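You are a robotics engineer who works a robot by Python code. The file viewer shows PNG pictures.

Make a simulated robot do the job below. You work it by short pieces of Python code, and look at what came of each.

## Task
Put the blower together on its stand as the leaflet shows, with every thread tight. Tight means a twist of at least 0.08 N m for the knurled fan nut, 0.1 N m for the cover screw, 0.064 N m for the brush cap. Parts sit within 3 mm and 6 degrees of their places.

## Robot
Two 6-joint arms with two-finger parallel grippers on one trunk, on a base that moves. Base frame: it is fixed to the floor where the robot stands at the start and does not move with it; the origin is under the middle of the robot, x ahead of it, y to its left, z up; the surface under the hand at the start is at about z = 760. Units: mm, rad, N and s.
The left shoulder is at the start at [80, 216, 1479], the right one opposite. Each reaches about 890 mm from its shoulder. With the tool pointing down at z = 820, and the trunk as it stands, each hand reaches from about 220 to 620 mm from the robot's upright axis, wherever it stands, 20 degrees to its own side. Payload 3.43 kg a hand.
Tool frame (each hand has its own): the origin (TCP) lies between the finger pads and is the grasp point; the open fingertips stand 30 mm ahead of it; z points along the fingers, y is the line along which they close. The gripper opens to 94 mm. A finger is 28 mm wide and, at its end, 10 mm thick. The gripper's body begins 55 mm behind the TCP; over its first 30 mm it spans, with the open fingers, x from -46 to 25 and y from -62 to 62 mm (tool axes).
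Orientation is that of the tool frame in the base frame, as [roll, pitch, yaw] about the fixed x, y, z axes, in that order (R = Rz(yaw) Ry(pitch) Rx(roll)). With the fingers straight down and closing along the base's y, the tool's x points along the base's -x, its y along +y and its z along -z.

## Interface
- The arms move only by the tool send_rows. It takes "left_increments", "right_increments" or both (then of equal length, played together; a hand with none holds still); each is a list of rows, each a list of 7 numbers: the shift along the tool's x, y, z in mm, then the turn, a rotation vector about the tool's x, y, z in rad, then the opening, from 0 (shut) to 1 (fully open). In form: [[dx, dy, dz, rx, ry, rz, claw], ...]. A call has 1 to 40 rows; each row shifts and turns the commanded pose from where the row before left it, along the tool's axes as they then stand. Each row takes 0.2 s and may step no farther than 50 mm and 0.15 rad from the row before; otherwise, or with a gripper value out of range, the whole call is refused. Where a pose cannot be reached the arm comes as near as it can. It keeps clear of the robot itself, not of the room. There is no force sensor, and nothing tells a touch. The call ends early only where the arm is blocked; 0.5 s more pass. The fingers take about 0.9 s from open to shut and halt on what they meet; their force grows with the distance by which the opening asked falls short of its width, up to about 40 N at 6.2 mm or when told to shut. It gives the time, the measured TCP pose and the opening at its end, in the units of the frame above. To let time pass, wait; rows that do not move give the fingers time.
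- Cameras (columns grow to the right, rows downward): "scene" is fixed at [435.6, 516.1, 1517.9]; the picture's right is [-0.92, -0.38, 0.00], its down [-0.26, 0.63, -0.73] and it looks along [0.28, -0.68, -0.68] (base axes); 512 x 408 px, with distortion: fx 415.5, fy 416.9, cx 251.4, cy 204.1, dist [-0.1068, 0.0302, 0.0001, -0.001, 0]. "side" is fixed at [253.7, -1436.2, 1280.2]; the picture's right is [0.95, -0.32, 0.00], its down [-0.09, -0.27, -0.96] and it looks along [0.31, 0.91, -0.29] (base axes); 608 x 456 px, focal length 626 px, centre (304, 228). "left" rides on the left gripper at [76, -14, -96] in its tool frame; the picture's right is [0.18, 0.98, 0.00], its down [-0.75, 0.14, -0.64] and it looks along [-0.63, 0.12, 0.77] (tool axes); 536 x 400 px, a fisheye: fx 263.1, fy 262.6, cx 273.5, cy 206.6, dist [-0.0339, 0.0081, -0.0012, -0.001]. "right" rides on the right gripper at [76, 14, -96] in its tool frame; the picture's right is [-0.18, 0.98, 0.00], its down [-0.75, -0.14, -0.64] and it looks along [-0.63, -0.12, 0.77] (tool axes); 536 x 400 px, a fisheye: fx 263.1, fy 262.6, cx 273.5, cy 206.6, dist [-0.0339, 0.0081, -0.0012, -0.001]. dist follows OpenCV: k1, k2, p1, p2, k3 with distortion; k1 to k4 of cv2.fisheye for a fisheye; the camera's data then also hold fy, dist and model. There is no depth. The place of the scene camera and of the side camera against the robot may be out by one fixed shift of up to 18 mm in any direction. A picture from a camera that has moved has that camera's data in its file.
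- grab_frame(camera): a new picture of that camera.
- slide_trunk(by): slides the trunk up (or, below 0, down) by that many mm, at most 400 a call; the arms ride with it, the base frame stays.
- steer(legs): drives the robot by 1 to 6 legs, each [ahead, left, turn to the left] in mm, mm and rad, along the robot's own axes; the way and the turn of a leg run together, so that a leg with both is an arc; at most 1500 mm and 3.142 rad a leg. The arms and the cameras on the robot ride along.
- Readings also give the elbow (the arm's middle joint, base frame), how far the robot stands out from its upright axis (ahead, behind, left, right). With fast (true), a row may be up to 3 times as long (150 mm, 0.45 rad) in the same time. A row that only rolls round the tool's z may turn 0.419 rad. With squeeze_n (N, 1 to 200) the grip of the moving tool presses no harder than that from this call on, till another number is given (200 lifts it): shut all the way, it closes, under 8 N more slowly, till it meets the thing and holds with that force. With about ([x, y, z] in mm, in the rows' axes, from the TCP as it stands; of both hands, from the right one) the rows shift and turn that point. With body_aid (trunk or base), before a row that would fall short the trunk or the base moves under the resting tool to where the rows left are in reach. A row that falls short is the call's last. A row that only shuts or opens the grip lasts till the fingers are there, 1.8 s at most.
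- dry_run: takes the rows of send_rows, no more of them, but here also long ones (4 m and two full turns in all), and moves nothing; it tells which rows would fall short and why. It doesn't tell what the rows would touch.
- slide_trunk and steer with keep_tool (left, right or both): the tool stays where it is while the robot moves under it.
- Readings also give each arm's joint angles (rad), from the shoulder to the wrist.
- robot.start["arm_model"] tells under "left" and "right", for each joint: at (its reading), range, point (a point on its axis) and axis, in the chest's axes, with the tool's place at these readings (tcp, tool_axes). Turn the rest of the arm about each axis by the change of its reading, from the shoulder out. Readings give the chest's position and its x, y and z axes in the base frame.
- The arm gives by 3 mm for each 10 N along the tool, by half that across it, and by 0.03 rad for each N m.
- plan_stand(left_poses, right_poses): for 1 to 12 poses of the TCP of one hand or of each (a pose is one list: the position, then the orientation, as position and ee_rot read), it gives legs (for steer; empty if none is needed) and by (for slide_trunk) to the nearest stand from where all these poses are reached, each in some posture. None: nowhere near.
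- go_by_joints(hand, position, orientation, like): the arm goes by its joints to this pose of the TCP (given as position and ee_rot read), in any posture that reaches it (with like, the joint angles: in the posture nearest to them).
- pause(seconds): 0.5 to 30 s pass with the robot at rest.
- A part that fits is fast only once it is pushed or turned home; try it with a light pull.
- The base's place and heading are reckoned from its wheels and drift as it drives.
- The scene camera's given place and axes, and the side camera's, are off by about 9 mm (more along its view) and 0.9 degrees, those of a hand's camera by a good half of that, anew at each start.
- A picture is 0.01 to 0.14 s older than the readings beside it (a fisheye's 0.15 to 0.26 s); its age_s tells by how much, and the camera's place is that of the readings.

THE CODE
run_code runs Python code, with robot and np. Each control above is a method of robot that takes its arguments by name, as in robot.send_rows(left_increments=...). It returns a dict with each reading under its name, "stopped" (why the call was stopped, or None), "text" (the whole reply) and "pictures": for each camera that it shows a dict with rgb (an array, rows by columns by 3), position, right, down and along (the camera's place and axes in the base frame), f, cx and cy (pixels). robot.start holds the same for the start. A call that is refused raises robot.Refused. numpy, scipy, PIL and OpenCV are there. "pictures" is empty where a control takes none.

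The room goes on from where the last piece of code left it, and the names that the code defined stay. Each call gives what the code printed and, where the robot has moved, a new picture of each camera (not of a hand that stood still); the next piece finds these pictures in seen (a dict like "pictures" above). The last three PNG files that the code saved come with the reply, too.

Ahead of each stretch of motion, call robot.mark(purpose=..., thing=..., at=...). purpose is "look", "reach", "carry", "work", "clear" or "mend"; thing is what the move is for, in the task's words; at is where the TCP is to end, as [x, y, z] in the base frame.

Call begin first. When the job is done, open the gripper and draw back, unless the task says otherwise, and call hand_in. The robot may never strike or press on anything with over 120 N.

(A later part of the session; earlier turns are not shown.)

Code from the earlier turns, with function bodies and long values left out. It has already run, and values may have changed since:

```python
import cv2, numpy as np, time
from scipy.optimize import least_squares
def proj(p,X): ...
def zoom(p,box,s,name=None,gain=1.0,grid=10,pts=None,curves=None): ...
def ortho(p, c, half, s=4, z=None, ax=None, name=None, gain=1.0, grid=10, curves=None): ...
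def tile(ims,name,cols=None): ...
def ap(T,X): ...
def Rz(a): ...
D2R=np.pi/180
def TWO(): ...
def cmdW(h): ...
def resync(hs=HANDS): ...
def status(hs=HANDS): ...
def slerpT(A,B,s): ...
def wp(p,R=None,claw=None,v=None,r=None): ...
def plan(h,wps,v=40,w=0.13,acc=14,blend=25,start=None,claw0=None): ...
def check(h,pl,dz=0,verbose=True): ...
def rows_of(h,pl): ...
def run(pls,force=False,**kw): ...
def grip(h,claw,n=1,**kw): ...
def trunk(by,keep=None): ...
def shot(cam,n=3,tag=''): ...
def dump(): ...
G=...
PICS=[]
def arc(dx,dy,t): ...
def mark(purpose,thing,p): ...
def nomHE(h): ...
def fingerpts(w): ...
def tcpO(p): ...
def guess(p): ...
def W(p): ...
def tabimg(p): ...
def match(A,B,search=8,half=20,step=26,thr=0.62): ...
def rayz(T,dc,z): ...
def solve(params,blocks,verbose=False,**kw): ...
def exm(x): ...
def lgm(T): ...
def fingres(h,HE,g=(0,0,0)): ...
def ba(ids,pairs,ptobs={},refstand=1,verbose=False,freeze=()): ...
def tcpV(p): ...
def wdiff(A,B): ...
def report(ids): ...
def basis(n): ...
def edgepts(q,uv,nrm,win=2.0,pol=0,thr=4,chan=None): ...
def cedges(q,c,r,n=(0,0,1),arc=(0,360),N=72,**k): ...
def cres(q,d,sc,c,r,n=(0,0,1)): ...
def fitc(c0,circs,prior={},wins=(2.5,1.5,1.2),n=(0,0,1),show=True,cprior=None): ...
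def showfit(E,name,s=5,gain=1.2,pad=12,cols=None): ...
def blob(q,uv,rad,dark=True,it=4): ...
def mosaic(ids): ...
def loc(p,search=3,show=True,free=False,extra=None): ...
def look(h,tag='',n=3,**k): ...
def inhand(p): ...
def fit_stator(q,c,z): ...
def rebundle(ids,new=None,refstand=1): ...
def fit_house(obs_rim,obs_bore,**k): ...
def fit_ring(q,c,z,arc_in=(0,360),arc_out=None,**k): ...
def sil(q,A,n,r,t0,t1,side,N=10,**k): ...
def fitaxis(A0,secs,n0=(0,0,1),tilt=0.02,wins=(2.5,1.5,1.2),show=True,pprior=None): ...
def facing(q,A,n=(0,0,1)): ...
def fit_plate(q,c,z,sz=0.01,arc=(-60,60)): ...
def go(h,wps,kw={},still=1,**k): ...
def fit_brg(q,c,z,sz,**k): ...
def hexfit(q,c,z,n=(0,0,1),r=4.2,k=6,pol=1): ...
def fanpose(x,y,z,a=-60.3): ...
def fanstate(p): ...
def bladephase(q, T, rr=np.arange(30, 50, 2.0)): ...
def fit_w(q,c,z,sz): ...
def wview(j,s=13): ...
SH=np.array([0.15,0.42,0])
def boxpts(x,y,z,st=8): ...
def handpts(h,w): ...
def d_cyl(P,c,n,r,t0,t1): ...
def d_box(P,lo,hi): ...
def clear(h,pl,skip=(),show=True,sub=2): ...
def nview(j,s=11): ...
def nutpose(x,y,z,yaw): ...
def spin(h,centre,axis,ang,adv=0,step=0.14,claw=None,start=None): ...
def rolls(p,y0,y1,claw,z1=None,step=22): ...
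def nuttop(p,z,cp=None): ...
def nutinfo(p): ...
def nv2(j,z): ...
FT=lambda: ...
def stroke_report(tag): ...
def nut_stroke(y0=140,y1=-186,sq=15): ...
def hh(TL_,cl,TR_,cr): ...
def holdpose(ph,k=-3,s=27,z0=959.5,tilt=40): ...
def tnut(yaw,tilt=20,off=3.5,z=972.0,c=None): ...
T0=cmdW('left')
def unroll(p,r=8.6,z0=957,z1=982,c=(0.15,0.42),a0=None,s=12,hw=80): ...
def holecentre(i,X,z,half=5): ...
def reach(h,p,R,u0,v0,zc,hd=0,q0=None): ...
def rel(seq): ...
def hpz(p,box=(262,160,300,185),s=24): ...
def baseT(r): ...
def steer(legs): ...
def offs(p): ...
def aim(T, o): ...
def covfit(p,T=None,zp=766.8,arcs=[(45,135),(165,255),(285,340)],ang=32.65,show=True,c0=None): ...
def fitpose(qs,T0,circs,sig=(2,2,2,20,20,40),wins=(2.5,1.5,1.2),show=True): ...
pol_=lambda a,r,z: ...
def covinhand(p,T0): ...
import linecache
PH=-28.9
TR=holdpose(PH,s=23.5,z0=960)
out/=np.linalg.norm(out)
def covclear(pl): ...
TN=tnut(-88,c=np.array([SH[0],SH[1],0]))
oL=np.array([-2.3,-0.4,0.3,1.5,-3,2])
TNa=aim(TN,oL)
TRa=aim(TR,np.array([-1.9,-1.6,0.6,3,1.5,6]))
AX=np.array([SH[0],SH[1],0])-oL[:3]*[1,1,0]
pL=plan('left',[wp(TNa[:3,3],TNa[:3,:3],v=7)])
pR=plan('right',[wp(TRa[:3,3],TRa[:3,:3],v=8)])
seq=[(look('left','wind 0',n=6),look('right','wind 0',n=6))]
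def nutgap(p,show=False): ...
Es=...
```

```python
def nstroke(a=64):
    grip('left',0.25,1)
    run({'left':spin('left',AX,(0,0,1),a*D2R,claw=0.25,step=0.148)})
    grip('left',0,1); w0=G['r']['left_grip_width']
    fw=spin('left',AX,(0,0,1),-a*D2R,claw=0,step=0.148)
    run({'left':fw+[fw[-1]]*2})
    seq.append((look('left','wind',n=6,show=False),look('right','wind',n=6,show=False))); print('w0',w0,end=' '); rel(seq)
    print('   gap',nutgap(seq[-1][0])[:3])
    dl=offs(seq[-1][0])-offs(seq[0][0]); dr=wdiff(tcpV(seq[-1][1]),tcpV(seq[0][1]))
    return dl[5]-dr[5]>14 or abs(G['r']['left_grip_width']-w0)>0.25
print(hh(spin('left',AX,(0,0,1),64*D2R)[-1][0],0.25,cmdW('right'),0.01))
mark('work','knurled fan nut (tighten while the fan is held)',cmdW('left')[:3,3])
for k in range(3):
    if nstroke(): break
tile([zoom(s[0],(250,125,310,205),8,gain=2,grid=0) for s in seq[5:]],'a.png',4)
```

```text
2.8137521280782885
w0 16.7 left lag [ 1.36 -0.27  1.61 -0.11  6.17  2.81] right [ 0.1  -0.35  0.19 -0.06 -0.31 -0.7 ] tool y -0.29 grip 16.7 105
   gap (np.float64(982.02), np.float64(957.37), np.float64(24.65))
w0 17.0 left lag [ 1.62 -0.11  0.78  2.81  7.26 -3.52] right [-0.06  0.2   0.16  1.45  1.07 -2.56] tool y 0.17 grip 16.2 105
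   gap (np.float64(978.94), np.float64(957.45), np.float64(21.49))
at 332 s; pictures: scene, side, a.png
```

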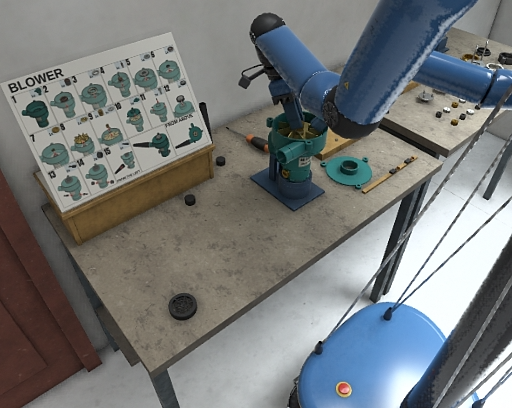

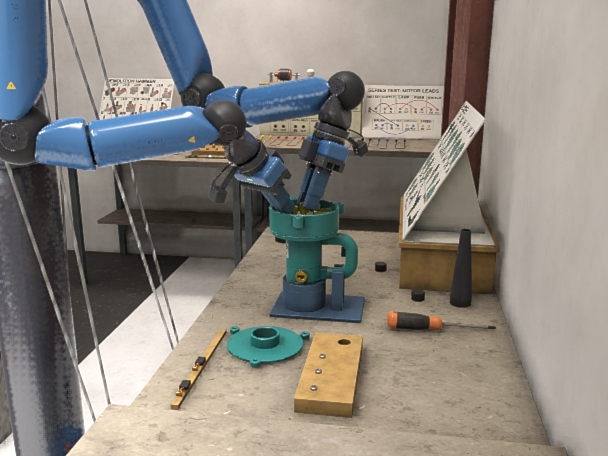

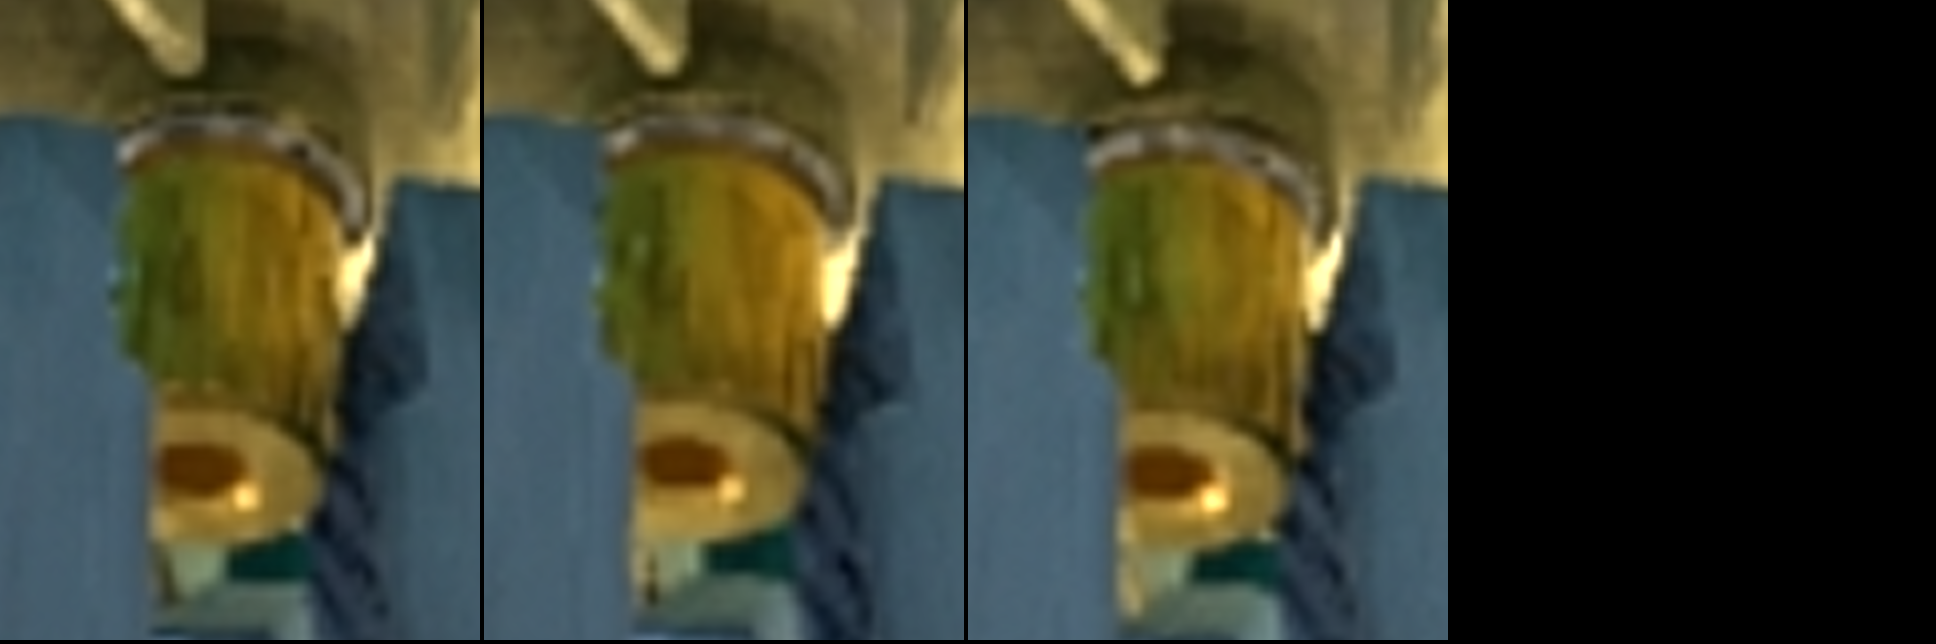

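```python
def ecc(a,b,box,mask=None):
    x0,y0,x1,y1=box; A=a['f32'][y0:y1,x0:x1].mean(2); B=b['f32'][y0:y1,x0:x1].mean(2)
    Wm=np.eye(2,3,dtype=np.float32)
    try: cc,Wm=cv2.findTransformECC(A,B,Wm,cv2.MOTION_TRANSLATION,(3,60,1e-5),None,1)
    except Exception: return np.array([np.nan,np.nan])
    return Wm[:,2]
def fanangle(p,ph):
    """angle of the fan from the bright blade tops, with the height of the camera left free"""
    q=W(p); bl=[]; 
    for k in range(9):
        al=(ph+40*k)*D2R; d=np.array([np.cos(al+23*D2R),np.sin(al+23*D2R),0]); P=SH*[1,1,0]+24.5*np.array([np.cos(al),np.sin(al),0])+np.linspace(4,30,14)[:,None]*d+[0,0,966.3]
        uv=proj(q,P); t=uv[-1]-uv[0]; t/=np.linalg.norm(t); n=np.array([t[1],-t[0]]); s=np.arange(-2.5,2.51,0.125)
        Q=uv[:,None]+s[None,:,None]*n; v=cv2.remap(q['f32'],Q[...,0].astype(np.float32),Q[...,1].astype(np.float32),cv2.INTER_CUBIC); v=v[...,0]+v[...,1]-v[...,2]
        for j in range(len(P)):
            i=v[j].argmax()
            if 6<i<len(s)-7 and v[j,i]-max(v[j,i-7],v[j,i+7])>10 and v[j,i]>110:
                w=np.clip(v[j,i-7:i+8]-max(v[j,i-7],v[j,i+7]),0,None); bl.append((P[j],uv[j]+n*(w@s[i-7:i+8])/w.sum(),n))
    P=np.array([b[0] for b in bl]); U=np.array([b[1] for b in bl]); N=np.array([b[2] for b in bl]); c=SH*[1,1,0]
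    f=lambda x:((proj(q,(P-c)@Rz(x[0]*1e-3).T+c+[0,0,x[1]])-U)*N).sum(1)
    o=least_squares(f,[0,0],loss='soft_l1',f_scale=0.15); return o.x,len(P)
for ids,ph in (([112,114,116,118,121,128,130,132,134,135,137,139,141,143,145,147,149],-9.5),([170]+[s[1]['id'] for s in seq],PH)):
    for i in ids:
        x,n=fanangle(PICS[i],ph); T=tcpV(i); Pp=ap(T,[6,0,26]); rad=Pp[:2]-SH[:2]
        if i==ids[0] or i==172: P0=Pp; T0=T
        tang=np.array([-rad[1],rad[0]])/np.linalg.norm(rad)
        print(i,PICS[i]['tag'].ljust(14),'fan mrad %6.1f dz %.2f n %d'%(x[0],x[1],n),'| hand tangential mrad %6.1f'%(1000*(Pp-P0)[:2]@tang/np.linalg.norm(rad)),'yaw %5.1f'%wdiff(T,T0)[5],'w',PICS[i]['r']['left_grip_width'],PICS[i]['r']['right_grip_width'])
```

```text
112 blade pinched  fan mrad  -15.5 dz 0.33 n 63 | hand tangential mrad    0.0 yaw   0.0 w 16.4 0.9
114 nut turned     fan mrad  -61.3 dz 0.33 n 46 | hand tangential mrad  -21.3 yaw   0.3 w 16.6 0.9
116 nut released   fan mrad  -38.4 dz 0.30 n 54 | hand tangential mrad  -10.6 yaw   3.0 w 24.6 0.8
118 nut turned 2   fan mrad  -47.9 dz 0.32 n 49 | hand tangential mrad  -12.5 yaw   2.7 w 16.6 0.9
121 nut turned 3   fan mrad  -42.3 dz 0.31 n 46 | hand tangential mrad  -14.7 yaw   3.7 w 16.9 0.8
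128 released       fan mrad   -0.8 dz 0.27 n 21 | hand tangential mrad   -2.3 yaw   8.2 w 25.6 11.0
130 wind 0         fan mrad    3.6 dz 0.51 n 53 | hand tangential mrad   -3.7 yaw   8.9 w 16.5 0.7
132 wind           fan mrad   -5.2 dz 0.54 n 47 | hand tangential mrad   -4.5 yaw   7.1 w 16.5 0.7
134 wind           fan mrad   -4.9 dz 0.54 n 47 | hand tangential mrad   -5.7 yaw   7.2 w 16.5 0.7
135 unloaded       fan mrad   -2.7 dz 0.51 n 55 | hand tangential mrad   -7.0 yaw   8.5 w 24.6 0.7
137 wind 0         fan mrad   -8.8 dz 0.61 n 54 | hand tangential mrad   -5.1 yaw   3.2 w 16.9 0.7
139 wind           fan mrad  -15.5 dz 0.92 n 43 | hand tangential mrad   -4.6 yaw   2.4 w 16.4 0.7
141 wind           fan mrad  -22.9 dz 0.74 n 50 | hand tangential mrad  -10.1 yaw   0.7 w 16.4 0.8
143 wind           fan mrad  -15.3 dz 0.72 n 45 | hand tangential mrad   -5.6 yaw   2.8 w 17.0 0.8
145 wind           fan mrad   -9.2 dz 0.77 n 42 | hand tangential mrad   -7.0 yaw   5.1 w 16.7 0.7
147 held           fan mrad    2.3 dz 0.67 n 38 | hand tangential mrad   -8.1 yaw   6.6 w 16.7 0.7
149 released       fan mrad   -4.5 dz 0.76 n 42 | hand tangential mrad   -8.3 yaw   5.5 w 24.5 0.7
170 pre hold again fan mrad   21.1 dz 0.20 n 62 | hand tangential mrad    0.0 yaw   0.0 w 25.5 11.9
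172 wind 0         fan mrad  -13.1 dz 0.46 n 51 | hand tangential mrad    0.0 yaw   0.0 w 15.9 0.8
174 wind           fan mrad  -13.5 dz 0.49 n 59 | hand tangential mrad    4.9 yaw  -1.5 w 15.9 0.8
176 wind           fan mrad  -17.1 dz 0.37 n 57 | hand tangential mrad    1.0 yaw  -3.3 w 15.9 0.8
178 wind           fan mrad  -22.0 dz 0.35 n 61 | hand tangential mrad    2.8 yaw  -3.7 w 15.9 0.8
180 wind           fan mrad  -11.3 dz 0.46 n 62 | hand tangential mrad    8.5 yaw   0.2 w 15.9 0.8
182 wind           fan mrad   -9.7 dz 0.51 n 60 | hand tangential mrad    9.8 yaw  -0.5 w 15.9 0.8
184 wind           fan mrad   -9.3 dz 0.40 n 66 | hand tangential mrad    7.9 yaw  -0.7 w 16.7 0.8
186 wind           fan mrad  -11.7 dz 0.55 n 63 | hand tangential mrad   -4.7 yaw  -2.6 w 16.2 0.8
at 332 s; pictures: none, as the robot has not moved
```

```python
ims=[]
for i in range(87,106):
    p=PICS[i]; T=tcpV(p); yaw=np.degrees(np.arctan2(-T[1,0],-T[0,0]))
    print(i,p['tag'].ljust(18),'t',p['r']['time_s'],'yaw %.1f'%yaw,'tcp',T[:3,3],'cmd z %.2f'%(G['TWO'][p['stand']]@p['cmd']['left'])[2,3],'w',p['r']['left_grip_width'],'ph',bladephase(W(p),FT()))
    if i>=94:
        im=zoom(p,(175,45,385,215),2.2,gain=1.6,grid=0); cv2.putText(im,str(i),(5,20),0,0.7,(255,255,0),2); ims.append(im)
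tile(ims,'a.png',4)
tile([zoom(PICS[i],(250,125,310,195),7,gain=2,grid=0) for i in (94,96,98,100,101,102,104,105)],'b.png',4)
tile([zoom(PICS[i],(215,95,345,205),4.6,gain=1.6,grid=0) for i in (61,73,74,75,76,82)],'c.png',3)
```

```text
87 nut on tip         t 154.7 yaw 14.8 tcp [  -6.46   -1.66 1005.54] cmd z 1004.91 w 16.2 ph -8.5
88 nut on thread      t 155.8 yaw 14.8 tcp [  -6.54   -1.98 1002.79] cmd z 999.91 w 16.2 ph -8.5
89 nut quarter        t 158.9 yaw -74.7 tcp [  -2.22    6.85 1002.15] cmd z 1000.21 w 16.2 ph -8.25
90 nut regrip open    t 163.5 yaw 131.4 tcp [  -0.15    0.22 1001.8 ] cmd z 1001.50 w 25.7 ph -10.5
91 nut stroke 1       t 168.9 yaw 175.0 tcp [  -1.41   -0.56 1000.9 ] cmd z 999.30 w 16.7 ph -11.25
92 nut regrip 2       t 174.0 yaw 60.0 tcp [   0.82    0.61 1001.07] cmd z 1001.00 w 17.0 ph -10.25
93 nut 60             t 176.3 yaw 0.0 tcp [   0.46    0.91 1000.92] cmd z 1000.00 w 17.0 ph -10.5
94 nut stroke 2 end   t 179.2 yaw 173.9 tcp [  -0.49    0.1  1000.3 ] cmd z 999.50 w 17.0 ph -10.5
95 nut start          t 184.7 yaw 140.3 tcp [  -0.03   -0.09 1001.49] cmd z 1001.00 w 16.7 ph -11.0
96 nut end            t 189.0 yaw 173.9 tcp [  -0.45   -0.36 1000.46] cmd z 1000.00 w 16.5 ph -13.0
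97 nut start          t 194.6 yaw 139.9 tcp [  -0.66    0.21 1000.44] cmd z 1001.00 w 16.7 ph -13.5
98 nut end            t 197.1 yaw -10.2 tcp [  1.     0.9  999.86] cmd z 1000.00 w 16.7 ph -9.0
99 nut end b          t 199.4 yaw -110.2 tcp [  0.21   0.1  999.43] cmd z 999.80 w 16.7 ph -9.0
100 nut end c          t 201.7 yaw 174.0 tcp [ -0.18   0.48 999.5 ] cmd z 999.60 w 16.7 ph -10.0
101 nut start          t 207.8 yaw 139.9 tcp [  -0.01    0.31 1002.05] cmd z 1001.00 w 16.8 ph -11.25
102 nut end            t 210.0 yaw 69.7 tcp [   0.29    0.26 1001.76] cmd z 1000.00 w 16.8 ph -11.75
103 nut end e          t 212.4 yaw -0.5 tcp [   0.23    0.37 1001.56] cmd z 999.90 w 16.8 ph -12.0
104 nut end f          t 214.7 yaw -93.6 tcp [  -0.24    0.38 1001.23] cmd z 999.90 w 16.8 ph -2.25
105 nut end g          t 217.0 yaw 173.8 tcp [  -0.98   -0.19 1001.15] cmd z 999.90 w 16.8 ph -14.5
at 332 s; pictures: a.png, b.png, c.png
```

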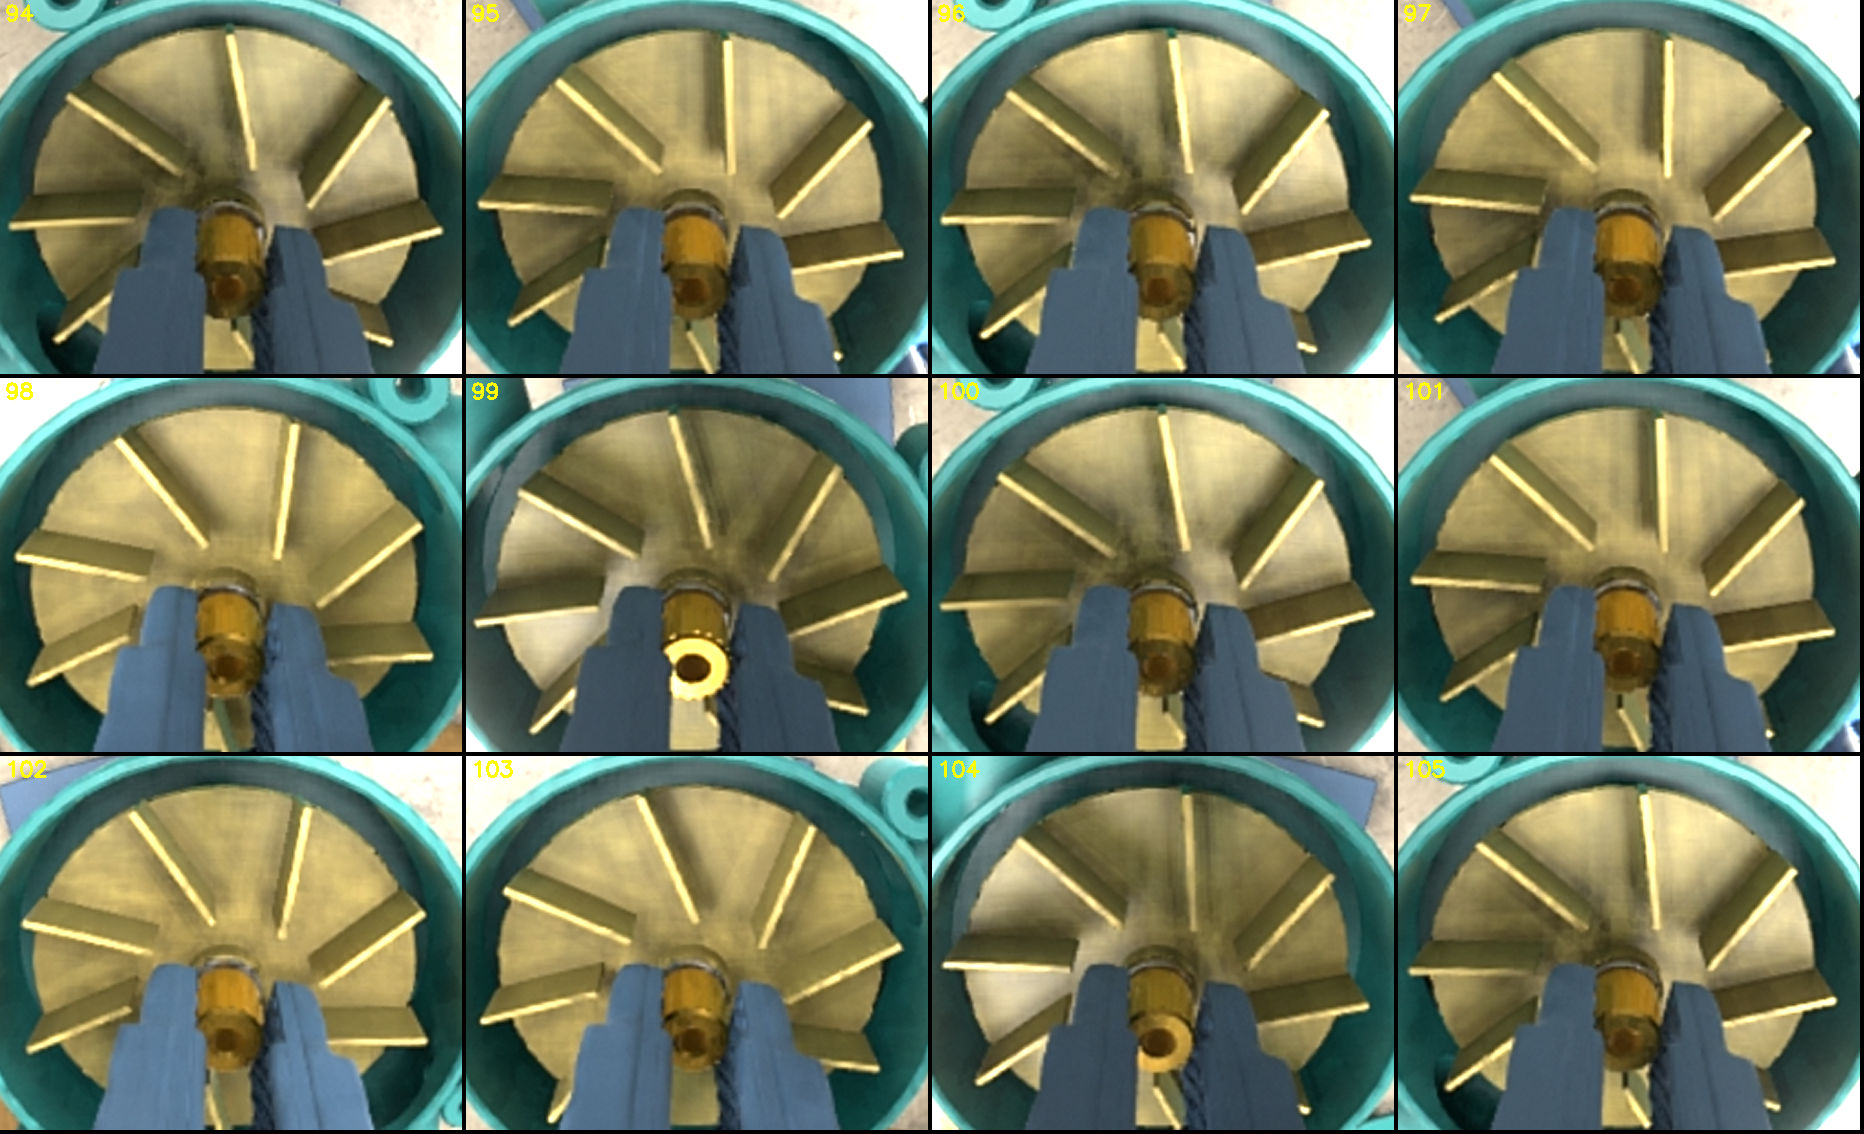

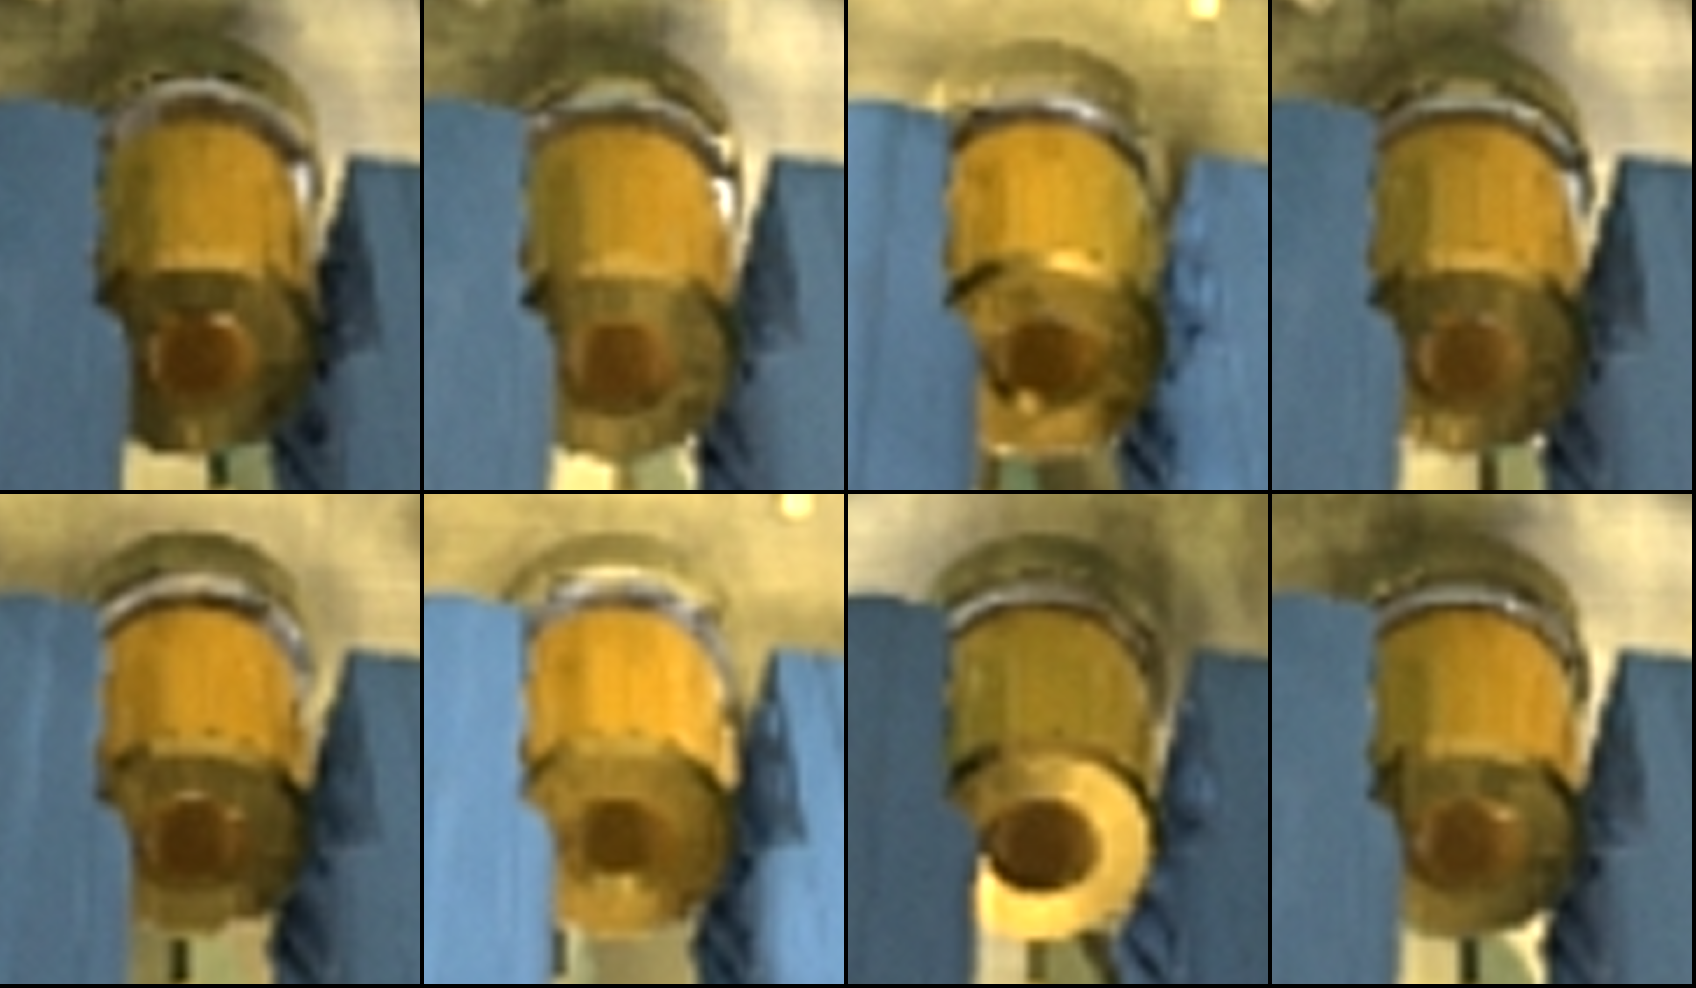

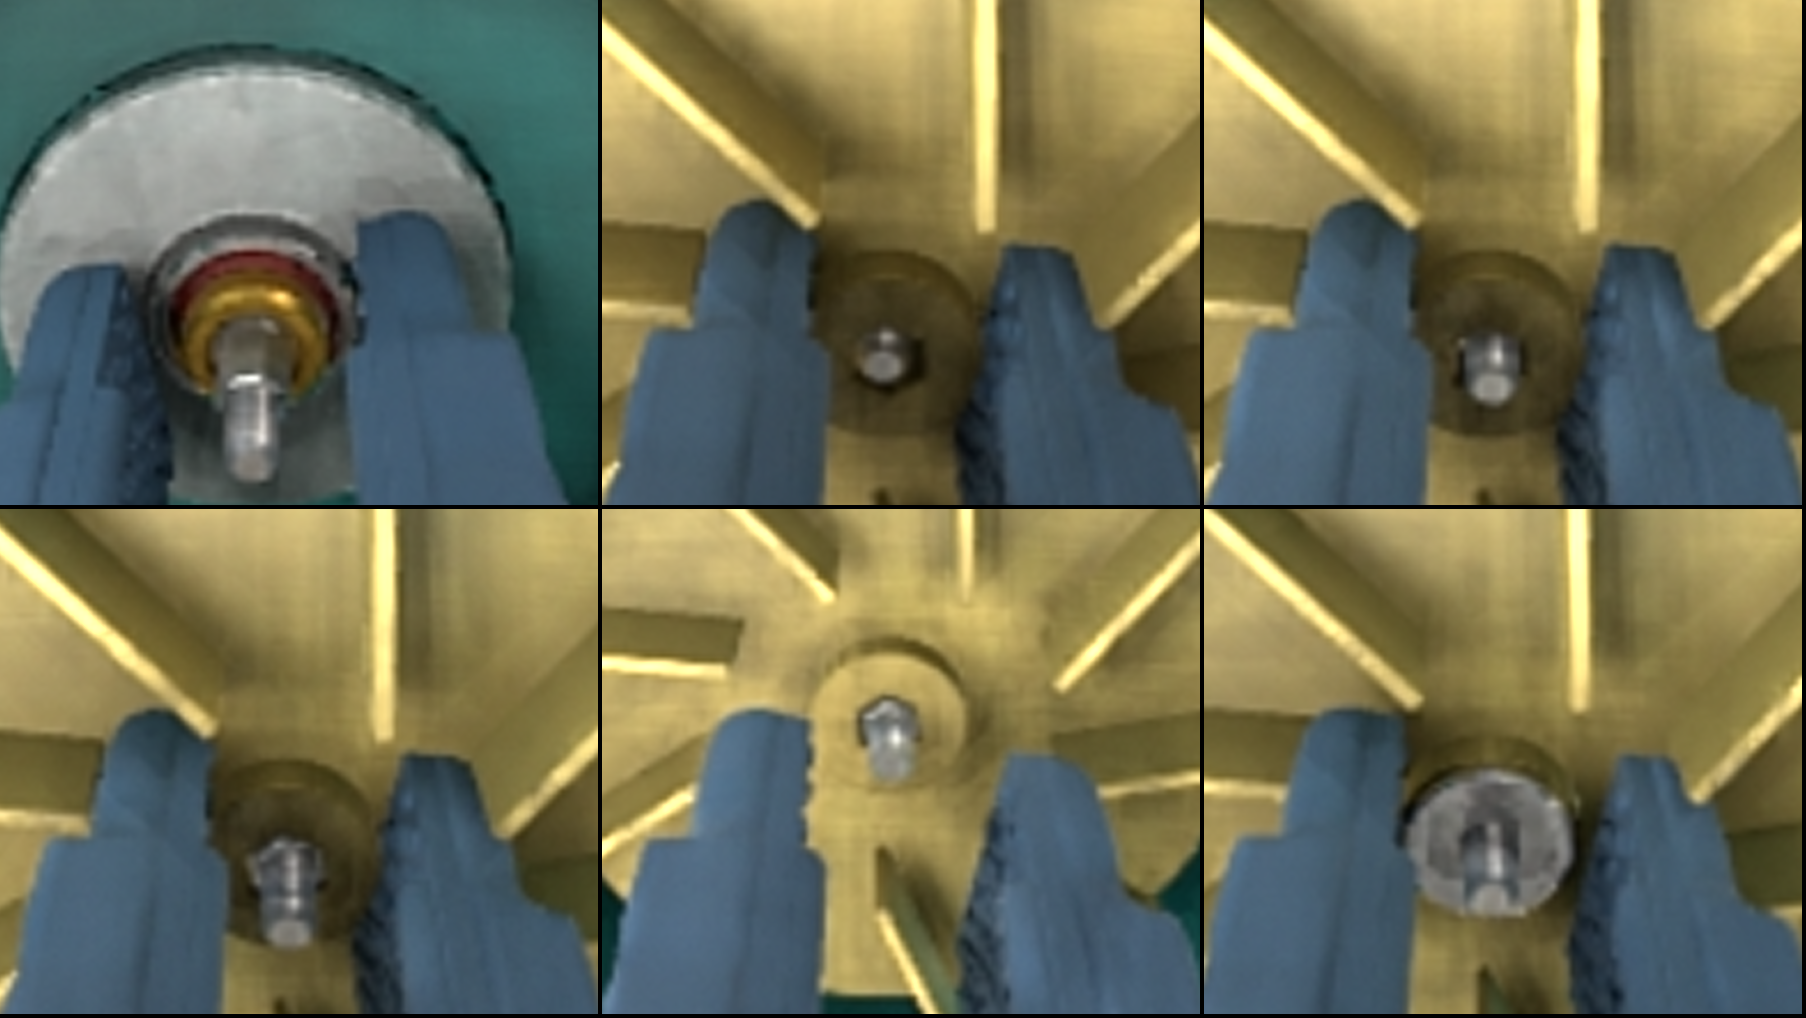

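```python
grip('left',0.25,1)
run({'left':spin('left',AX,(0,0,1),57*D2R,claw=0.25,step=0.148)})
grip('left',0,1,squeeze_n=200); grip('left',0,2)
def stepw(n,a=5.7):
    for k in range(n):
        T=spin('left',AX,(0,0,1),-a*D2R,claw=0)[-1]
        run({'left':[T,T]})
        pa,pb=look('left','step',n=3,show=False),look('right','step',n=4,show=False); seq.append((pa,pb))
        print(k,'w',G['r']['left_grip_width'],'left',offs(pa).round(1),'right',offs(pb).round(1),'fan %.0f'%fanangle(pb,PH)[0][0])
pa,pb=look('left','step',n=3,show=False),look('right','step',n=4,show=False)
print('start w',G['r']['left_grip_width'],'left',offs(pa).round(1),'right',offs(pb).round(1),'fan %.0f'%fanangle(pb,PH)[0][0])
stepw(10)
```

```text
start w 16.6 left [-2.3 -0.2 -0.8  1.6 -0.9 -2.9] right [-1.8 -1.5  1.1  3.4  2.5  8.1] fan -8
0 w 16.6 left [-2.2 -0.3 -0.9  2.1 -0.4  6.6] right [-1.9 -1.2  1.   4.1  2.1  7.9] fan -13
1 w 16.6 left [-0.5 -1.9 -0.1  2.8  0.1  5.2] right [-2.1 -1.1  1.1  4.2  3.   7. ] fan -18
2 w 16.6 left [-1.4 -0.7 -0.1  0.8 -0.6  1.2] right [-2.2 -0.9  1.   3.9  3.9  6.5] fan -7
3 w 16.6 left [-1.9  0.2 -0.9 -4.5  1.3  1.7] right [-1.8 -1.   1.   5.2  2.5  7.9] fan -16
4 w 16.6 left [-2.   0.3 -0.5 -3.9  1.5 18.8] right [-2.1 -0.9  1.   5.1  3.1  7.2] fan -21
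5 w 16.6 left [-1.9  0.5 -0.5 -4.1  1.2 20.2] right [-2.4 -0.7  1.   6.5  4.   4.9] fan -49
6 w 16.6 left [-1.  -1.2 -0.4  3.5 -0.4 17.6] right [-2.5 -0.8  1.1  6.9  4.5  2.8] fan -72
7 w 16.6 left [-0.1 -0.9  0.   3.1  0.   3.5] right [-2.3 -1.5  1.1  4.1  4.2  5.8] fan -29
8 w 16.6 left [-0.8 -0.7 -1.  -0.7  0.1 13.7] right [-2.6 -1.2  1.1  4.4  5.7  5.4] fan -43
9 w 16.6 left [-1.9  0.1 -0.1 -2.9 -1.5 17.3] right [-1.9 -0.9  0.9  4.1  4.7  7.6] fan -18
at 342 s; pictures: scene, side
```

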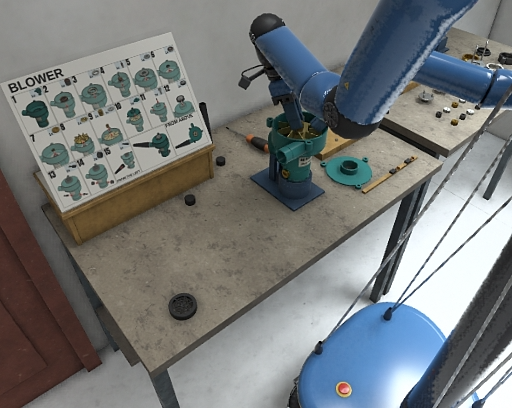

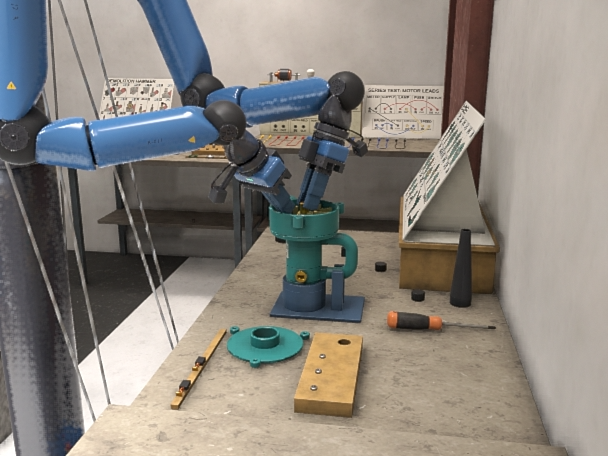

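```python
grip('left',0.25,1)
run({'left':spin('left',AX,(0,0,1),30*D2R,adv=3.0,claw=0.25,step=0.148)})
grip('left',0,1); grip('left',0,1)
def rd(tag):
    pa,pb=look('left',tag,n=3,show=False),look('right',tag,n=4,show=False); T=tcpV(pb); Pp=ap(T,[6,0,26]); rad=ap(tcpV(172),[6,0,26])[:2]-SH[:2]; tang=np.array([-rad[1],rad[0]])/np.linalg.norm(rad)
    print(tag.ljust(5),'w',G['r']['left_grip_width'],'left',offs(pa).round(1),'q7',G['r']['left_joint angles'][6],'| right tang mm %.2f yaw %.1f fan %.0f'%((Pp-ap(tcpV(172),[6,0,26]))[:2]@tang,offs(pb)[5],fanangle(pb,PH)[0][0]))
rd('start')
for a in (-8,5,-5,5,-8):
    T=spin('left',AX,(0,0,1),a*D2R,claw=0)[-1]
    run({'left':[T]*4}); rd('cw' if a<0 else 'ccw')
```

```text
start w 16.2 left [-1.9  0.3 -0.5 -0.8  2.4 -3.2] q7 -1.679 | right tang mm -0.13 yaw 9.1 fan -10
cw    w 16.1 left [-1.7  0.5 -0.3 -0.3  2.2 -1.1] q7 -1.808 | right tang mm -0.26 yaw 9.4 fan -13
ccw   w 16.1 left [-2.5  0.8 -0.4 -0.5 -1.5 -1.5] q7 -1.728 | right tang mm -0.23 yaw 12.3 fan -10
cw    w 16.1 left [-2.4  1.  -0.2 -0.3 -4.2  0.3] q7 -1.81 | right tang mm -0.28 yaw 12.1 fan -10
ccw   w 16.1 left [-2.6  1.2 -0.3  1.5 -4.3 -0.9] q7 -1.726 | right tang mm -0.28 yaw 13.7 fan -7
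cw    w 16.1 left [-2.1  1.   0.   0.4 -3.5  1.3] q7 -1.855 | right tang mm -0.35 yaw 11.7 fan -9
at 351 s; pictures: scene, left, side
```

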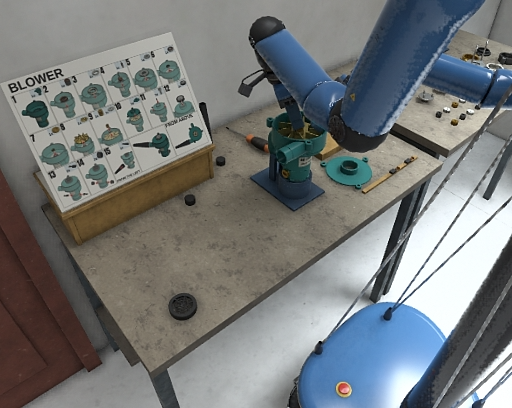

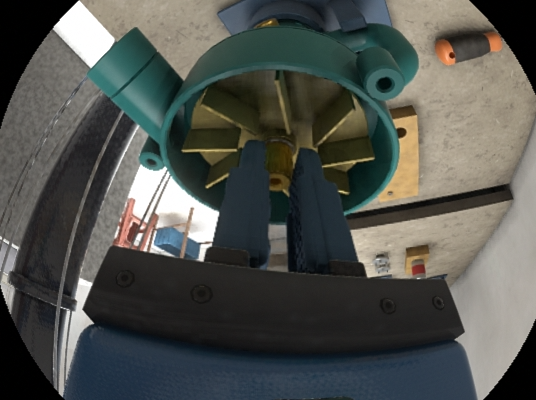

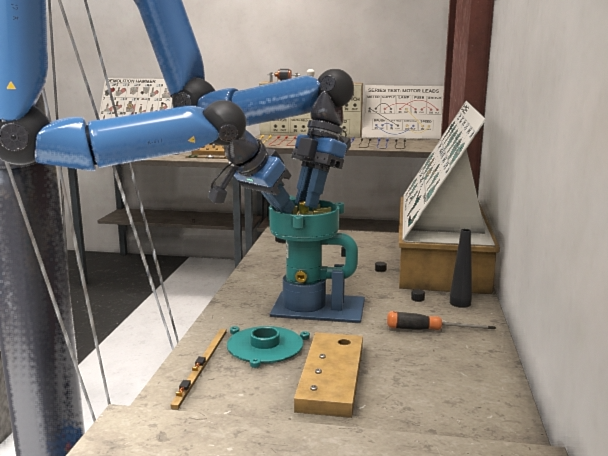

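```python
def stepw(n,a):
    for k in range(n):
        T=spin('left',AX,(0,0,1),-a*D2R,claw=0)[-1]
        run({'left':[T]*4}); rd('%d'%k)
stepw(3,6.5)
grip('left',0.25,1)
run({'left':spin('left',AX,(0,0,1),45*D2R,claw=0.25,step=0.148)})
grip('left',0,1); grip('left',0,1); rd('start')
stepw(7,6.5)
```

```text
0     w 16.1 left [-1.8  0.8 -0.   1.6 -1.1  2.2] q7 -1.958 | right tang mm -0.20 yaw 11.1 fan -13
1     w 16.1 left [-1.9  0.5  0.1  3.6 -2.   4.3] q7 -2.061 | right tang mm -0.07 yaw 11.5 fan -13
2     w 16.1 left [-1.9  0.8  0.4  2.1 -4.6 -0.4] q7 -2.173 | right tang mm -0.46 yaw 13.1 fan -16
start w 16.7 left [-2.2  0.7  0.1  5.2  0.2  1.2] q7 -1.435 | right tang mm -0.16 yaw 8.4 fan -12
0     w 16.3 left [-2.1  0.7 -0.1  6.3 -3.6  0.4] q7 -1.543 | right tang mm -0.21 yaw 8.2 fan -17
1     w 16.3 left [-1.8  0.7  0.   3.3 -3.1  1.1] q7 -1.651 | right tang mm -0.17 yaw 7.8 fan -17
2     w 16.2 left [-1.6  1.   0.2 -0.6 -2.7  4.4] q7 -1.754 | right tang mm -0.25 yaw 8.0 fan -17
3     w 16.2 left [-1.6  0.9  0.5  3.6 -3.5  2.5] q7 -1.861 | right tang mm -0.39 yaw 9.0 fan -20
4     w 16.2 left [-1.4  0.6  0.6  4.5 -3.4  1.9] q7 -1.967 | right tang mm -0.42 yaw 9.0 fan -21
5     w 16.2 left [-1.6  0.4  0.6  2.4 -4.2  0.2] q7 -2.075 | right tang mm -0.40 yaw 9.6 fan -19
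6     w 16.2 left [-1.6  0.9  0.7  0.8 -6.9  0.4] q7 -2.182 | right tang mm -0.51 yaw 11.9 fan -12
at 364 s; pictures: scene, left, side
```

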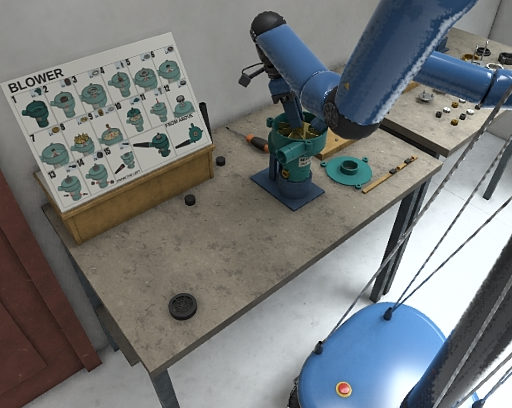

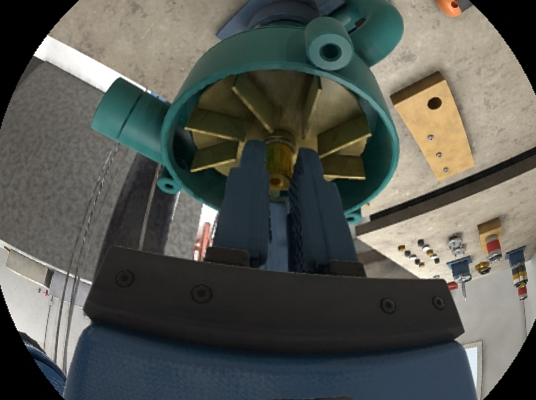

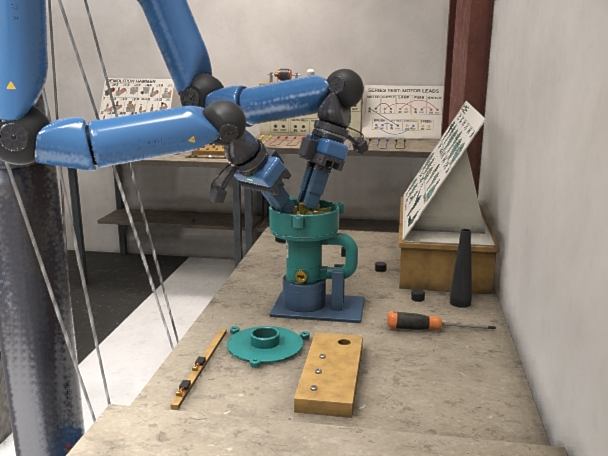

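```python
mark('mend','knurled fan nut (find out why it does not tighten)',cmdW('left')[:3,3])
bk=spin('left',AX,(0,0,1),48*D2R,claw=0,step=0.148); run({'left':bk+[bk[-1]]*2}); rd('back')
grip('right',0.13,1); grip('right',0.13,2); rd('free')
for a in (4,-4):
    T=spin('left',AX,(0,0,1),a*D2R,claw=0)[-1]; run({'left':[T]*4}); rd('%+d'%a)
ids=[p['id'] for p in PICS if p['cam']=='right'][-4:]
tile([zoom(PICS[i],(170,135,350,215),5,gain=1.6,grid=0) for i in ids],'a.png',2)
```

```text
back  w 16.2 left [-2.7  1.1  0.2 -1.4 -1.  -1.2] q7 -1.4 | right tang mm -0.22 yaw 9.6 fan -10
free  w 16.2 left [-2.4  1.1  0.4 -1.4  0.3 -3. ] q7 -1.4 | right tang mm -0.13 yaw 9.2 fan 70
+4    w 16.2 left [-2.4  0.7  0.1 -0.1 -0.  -3.9] q7 -1.332 | right tang mm 0.12 yaw 9.2 fan 84
-4    w 16.2 left [-2.5  0.7  0.3 -0.9 -0.3  3. ] q7 -1.393 | right tang mm 0.24 yaw 9.2 fan 79
at 369 s; pictures: scene, right, left, side, a.png
```

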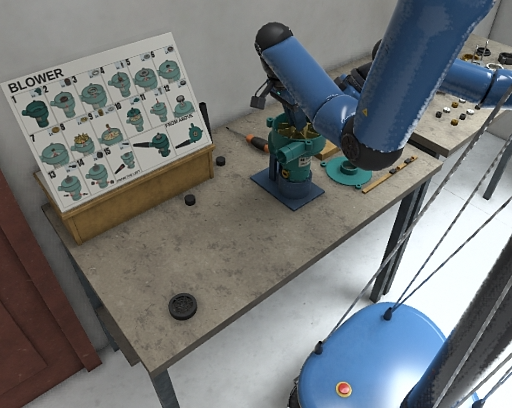

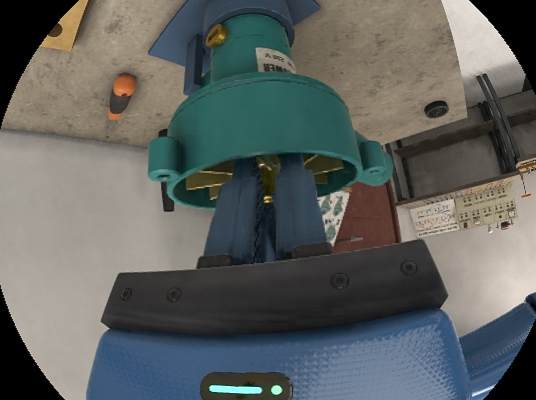

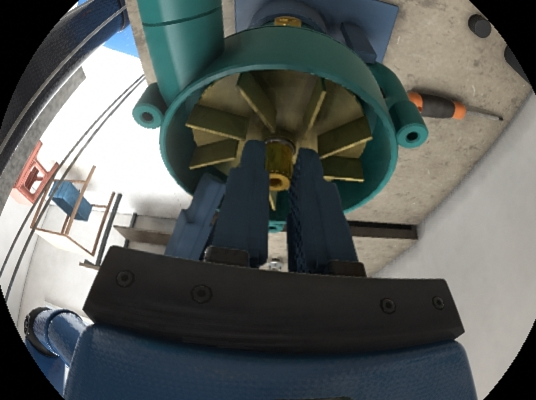

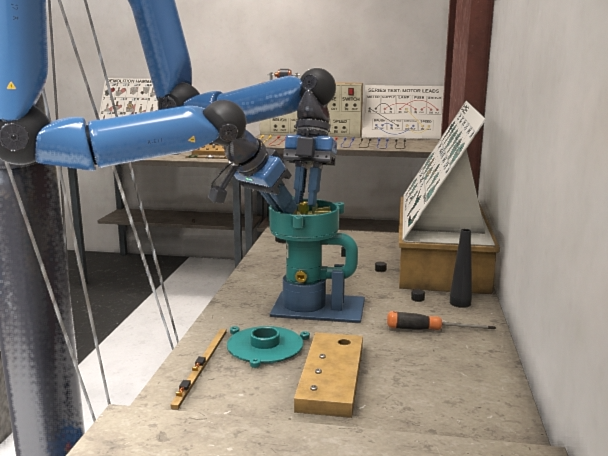

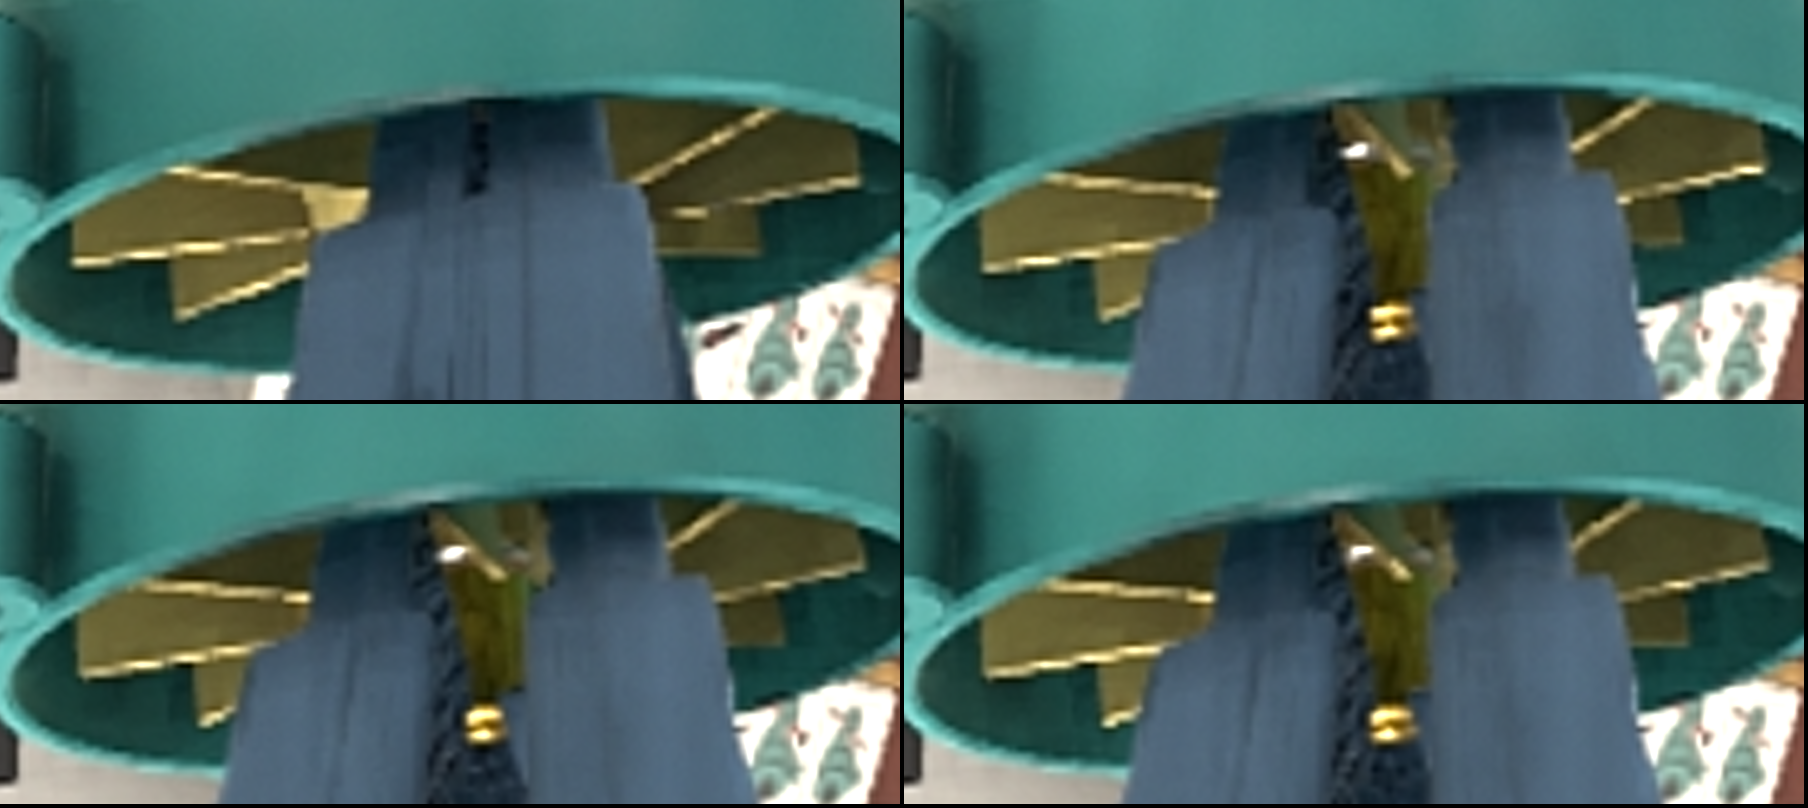

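```python
Thold=cmdW('right').copy()
go('right',[wp(Thold[:3,3]+out*5+[0,0,15],claw=0.09,v=8)],still=2)
def fanph(p):
    q=W(p); best=[]
    s=np.linspace(5,29,13); g=q['f32'][...,0]+q['f32'][...,1]-q['f32'][...,2]; g=g-cv2.GaussianBlur(g,(0,0),2.0)
    phs=np.arange(-40,0,0.25)
    for ph in phs:
        P=np.vstack([SH*[1,1,0]+24.5*np.array([np.cos(al),np.sin(al),0])+s[:,None]*np.array([np.cos(al+23*D2R),np.sin(al+23*D2R),0])+[0,0,966.4] for al in (ph+40*np.arange(9))*D2R])
        uv=proj(q,P).astype(np.float32); best.append(np.clip(cv2.remap(g,uv[None,:,0],uv[None,:,1],cv2.INTER_LINEAR),-20,40).mean())
    best=np.array(best); return phs[best.argmax()],round(float(best.max()),1)
def rd2(tag):
    pa=look('left',tag,n=3,show=False); pb=look('right',tag,n=3,show=False); print(tag,'w',G['r']['left_grip_width'],'fan',fanph(pa),fanph(pb)); return pa
ps=[rd2('free')]
for a in (12,-12,-12):
    m=spin('left',AX,(0,0,1),a*D2R,claw=0); run({'left':m+[m[-1]]*2}); ps.append(rd2('%+d'%a))
tile([ortho(W(p),[0,0,966.3],62,3.6,gain=1.8) for p in ps],'a.png',4)
```

```text
free w 16.2 fan (np.float64(-21.5), 10.1) (np.float64(-21.0), 6.9)
+12 w 16.2 fan (np.float64(-17.5), 21.1) (np.float64(-16.75), 7.8)
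-12 w 16.2 fan (np.float64(-16.75), 18.8) (np.float64(-17.0), 22.2)
-12 w 16.2 fan (np.float64(-16.5), 22.0) (np.float64(-17.25), 23.1)
at 374 s; pictures: scene, right, left, side, a.png
```

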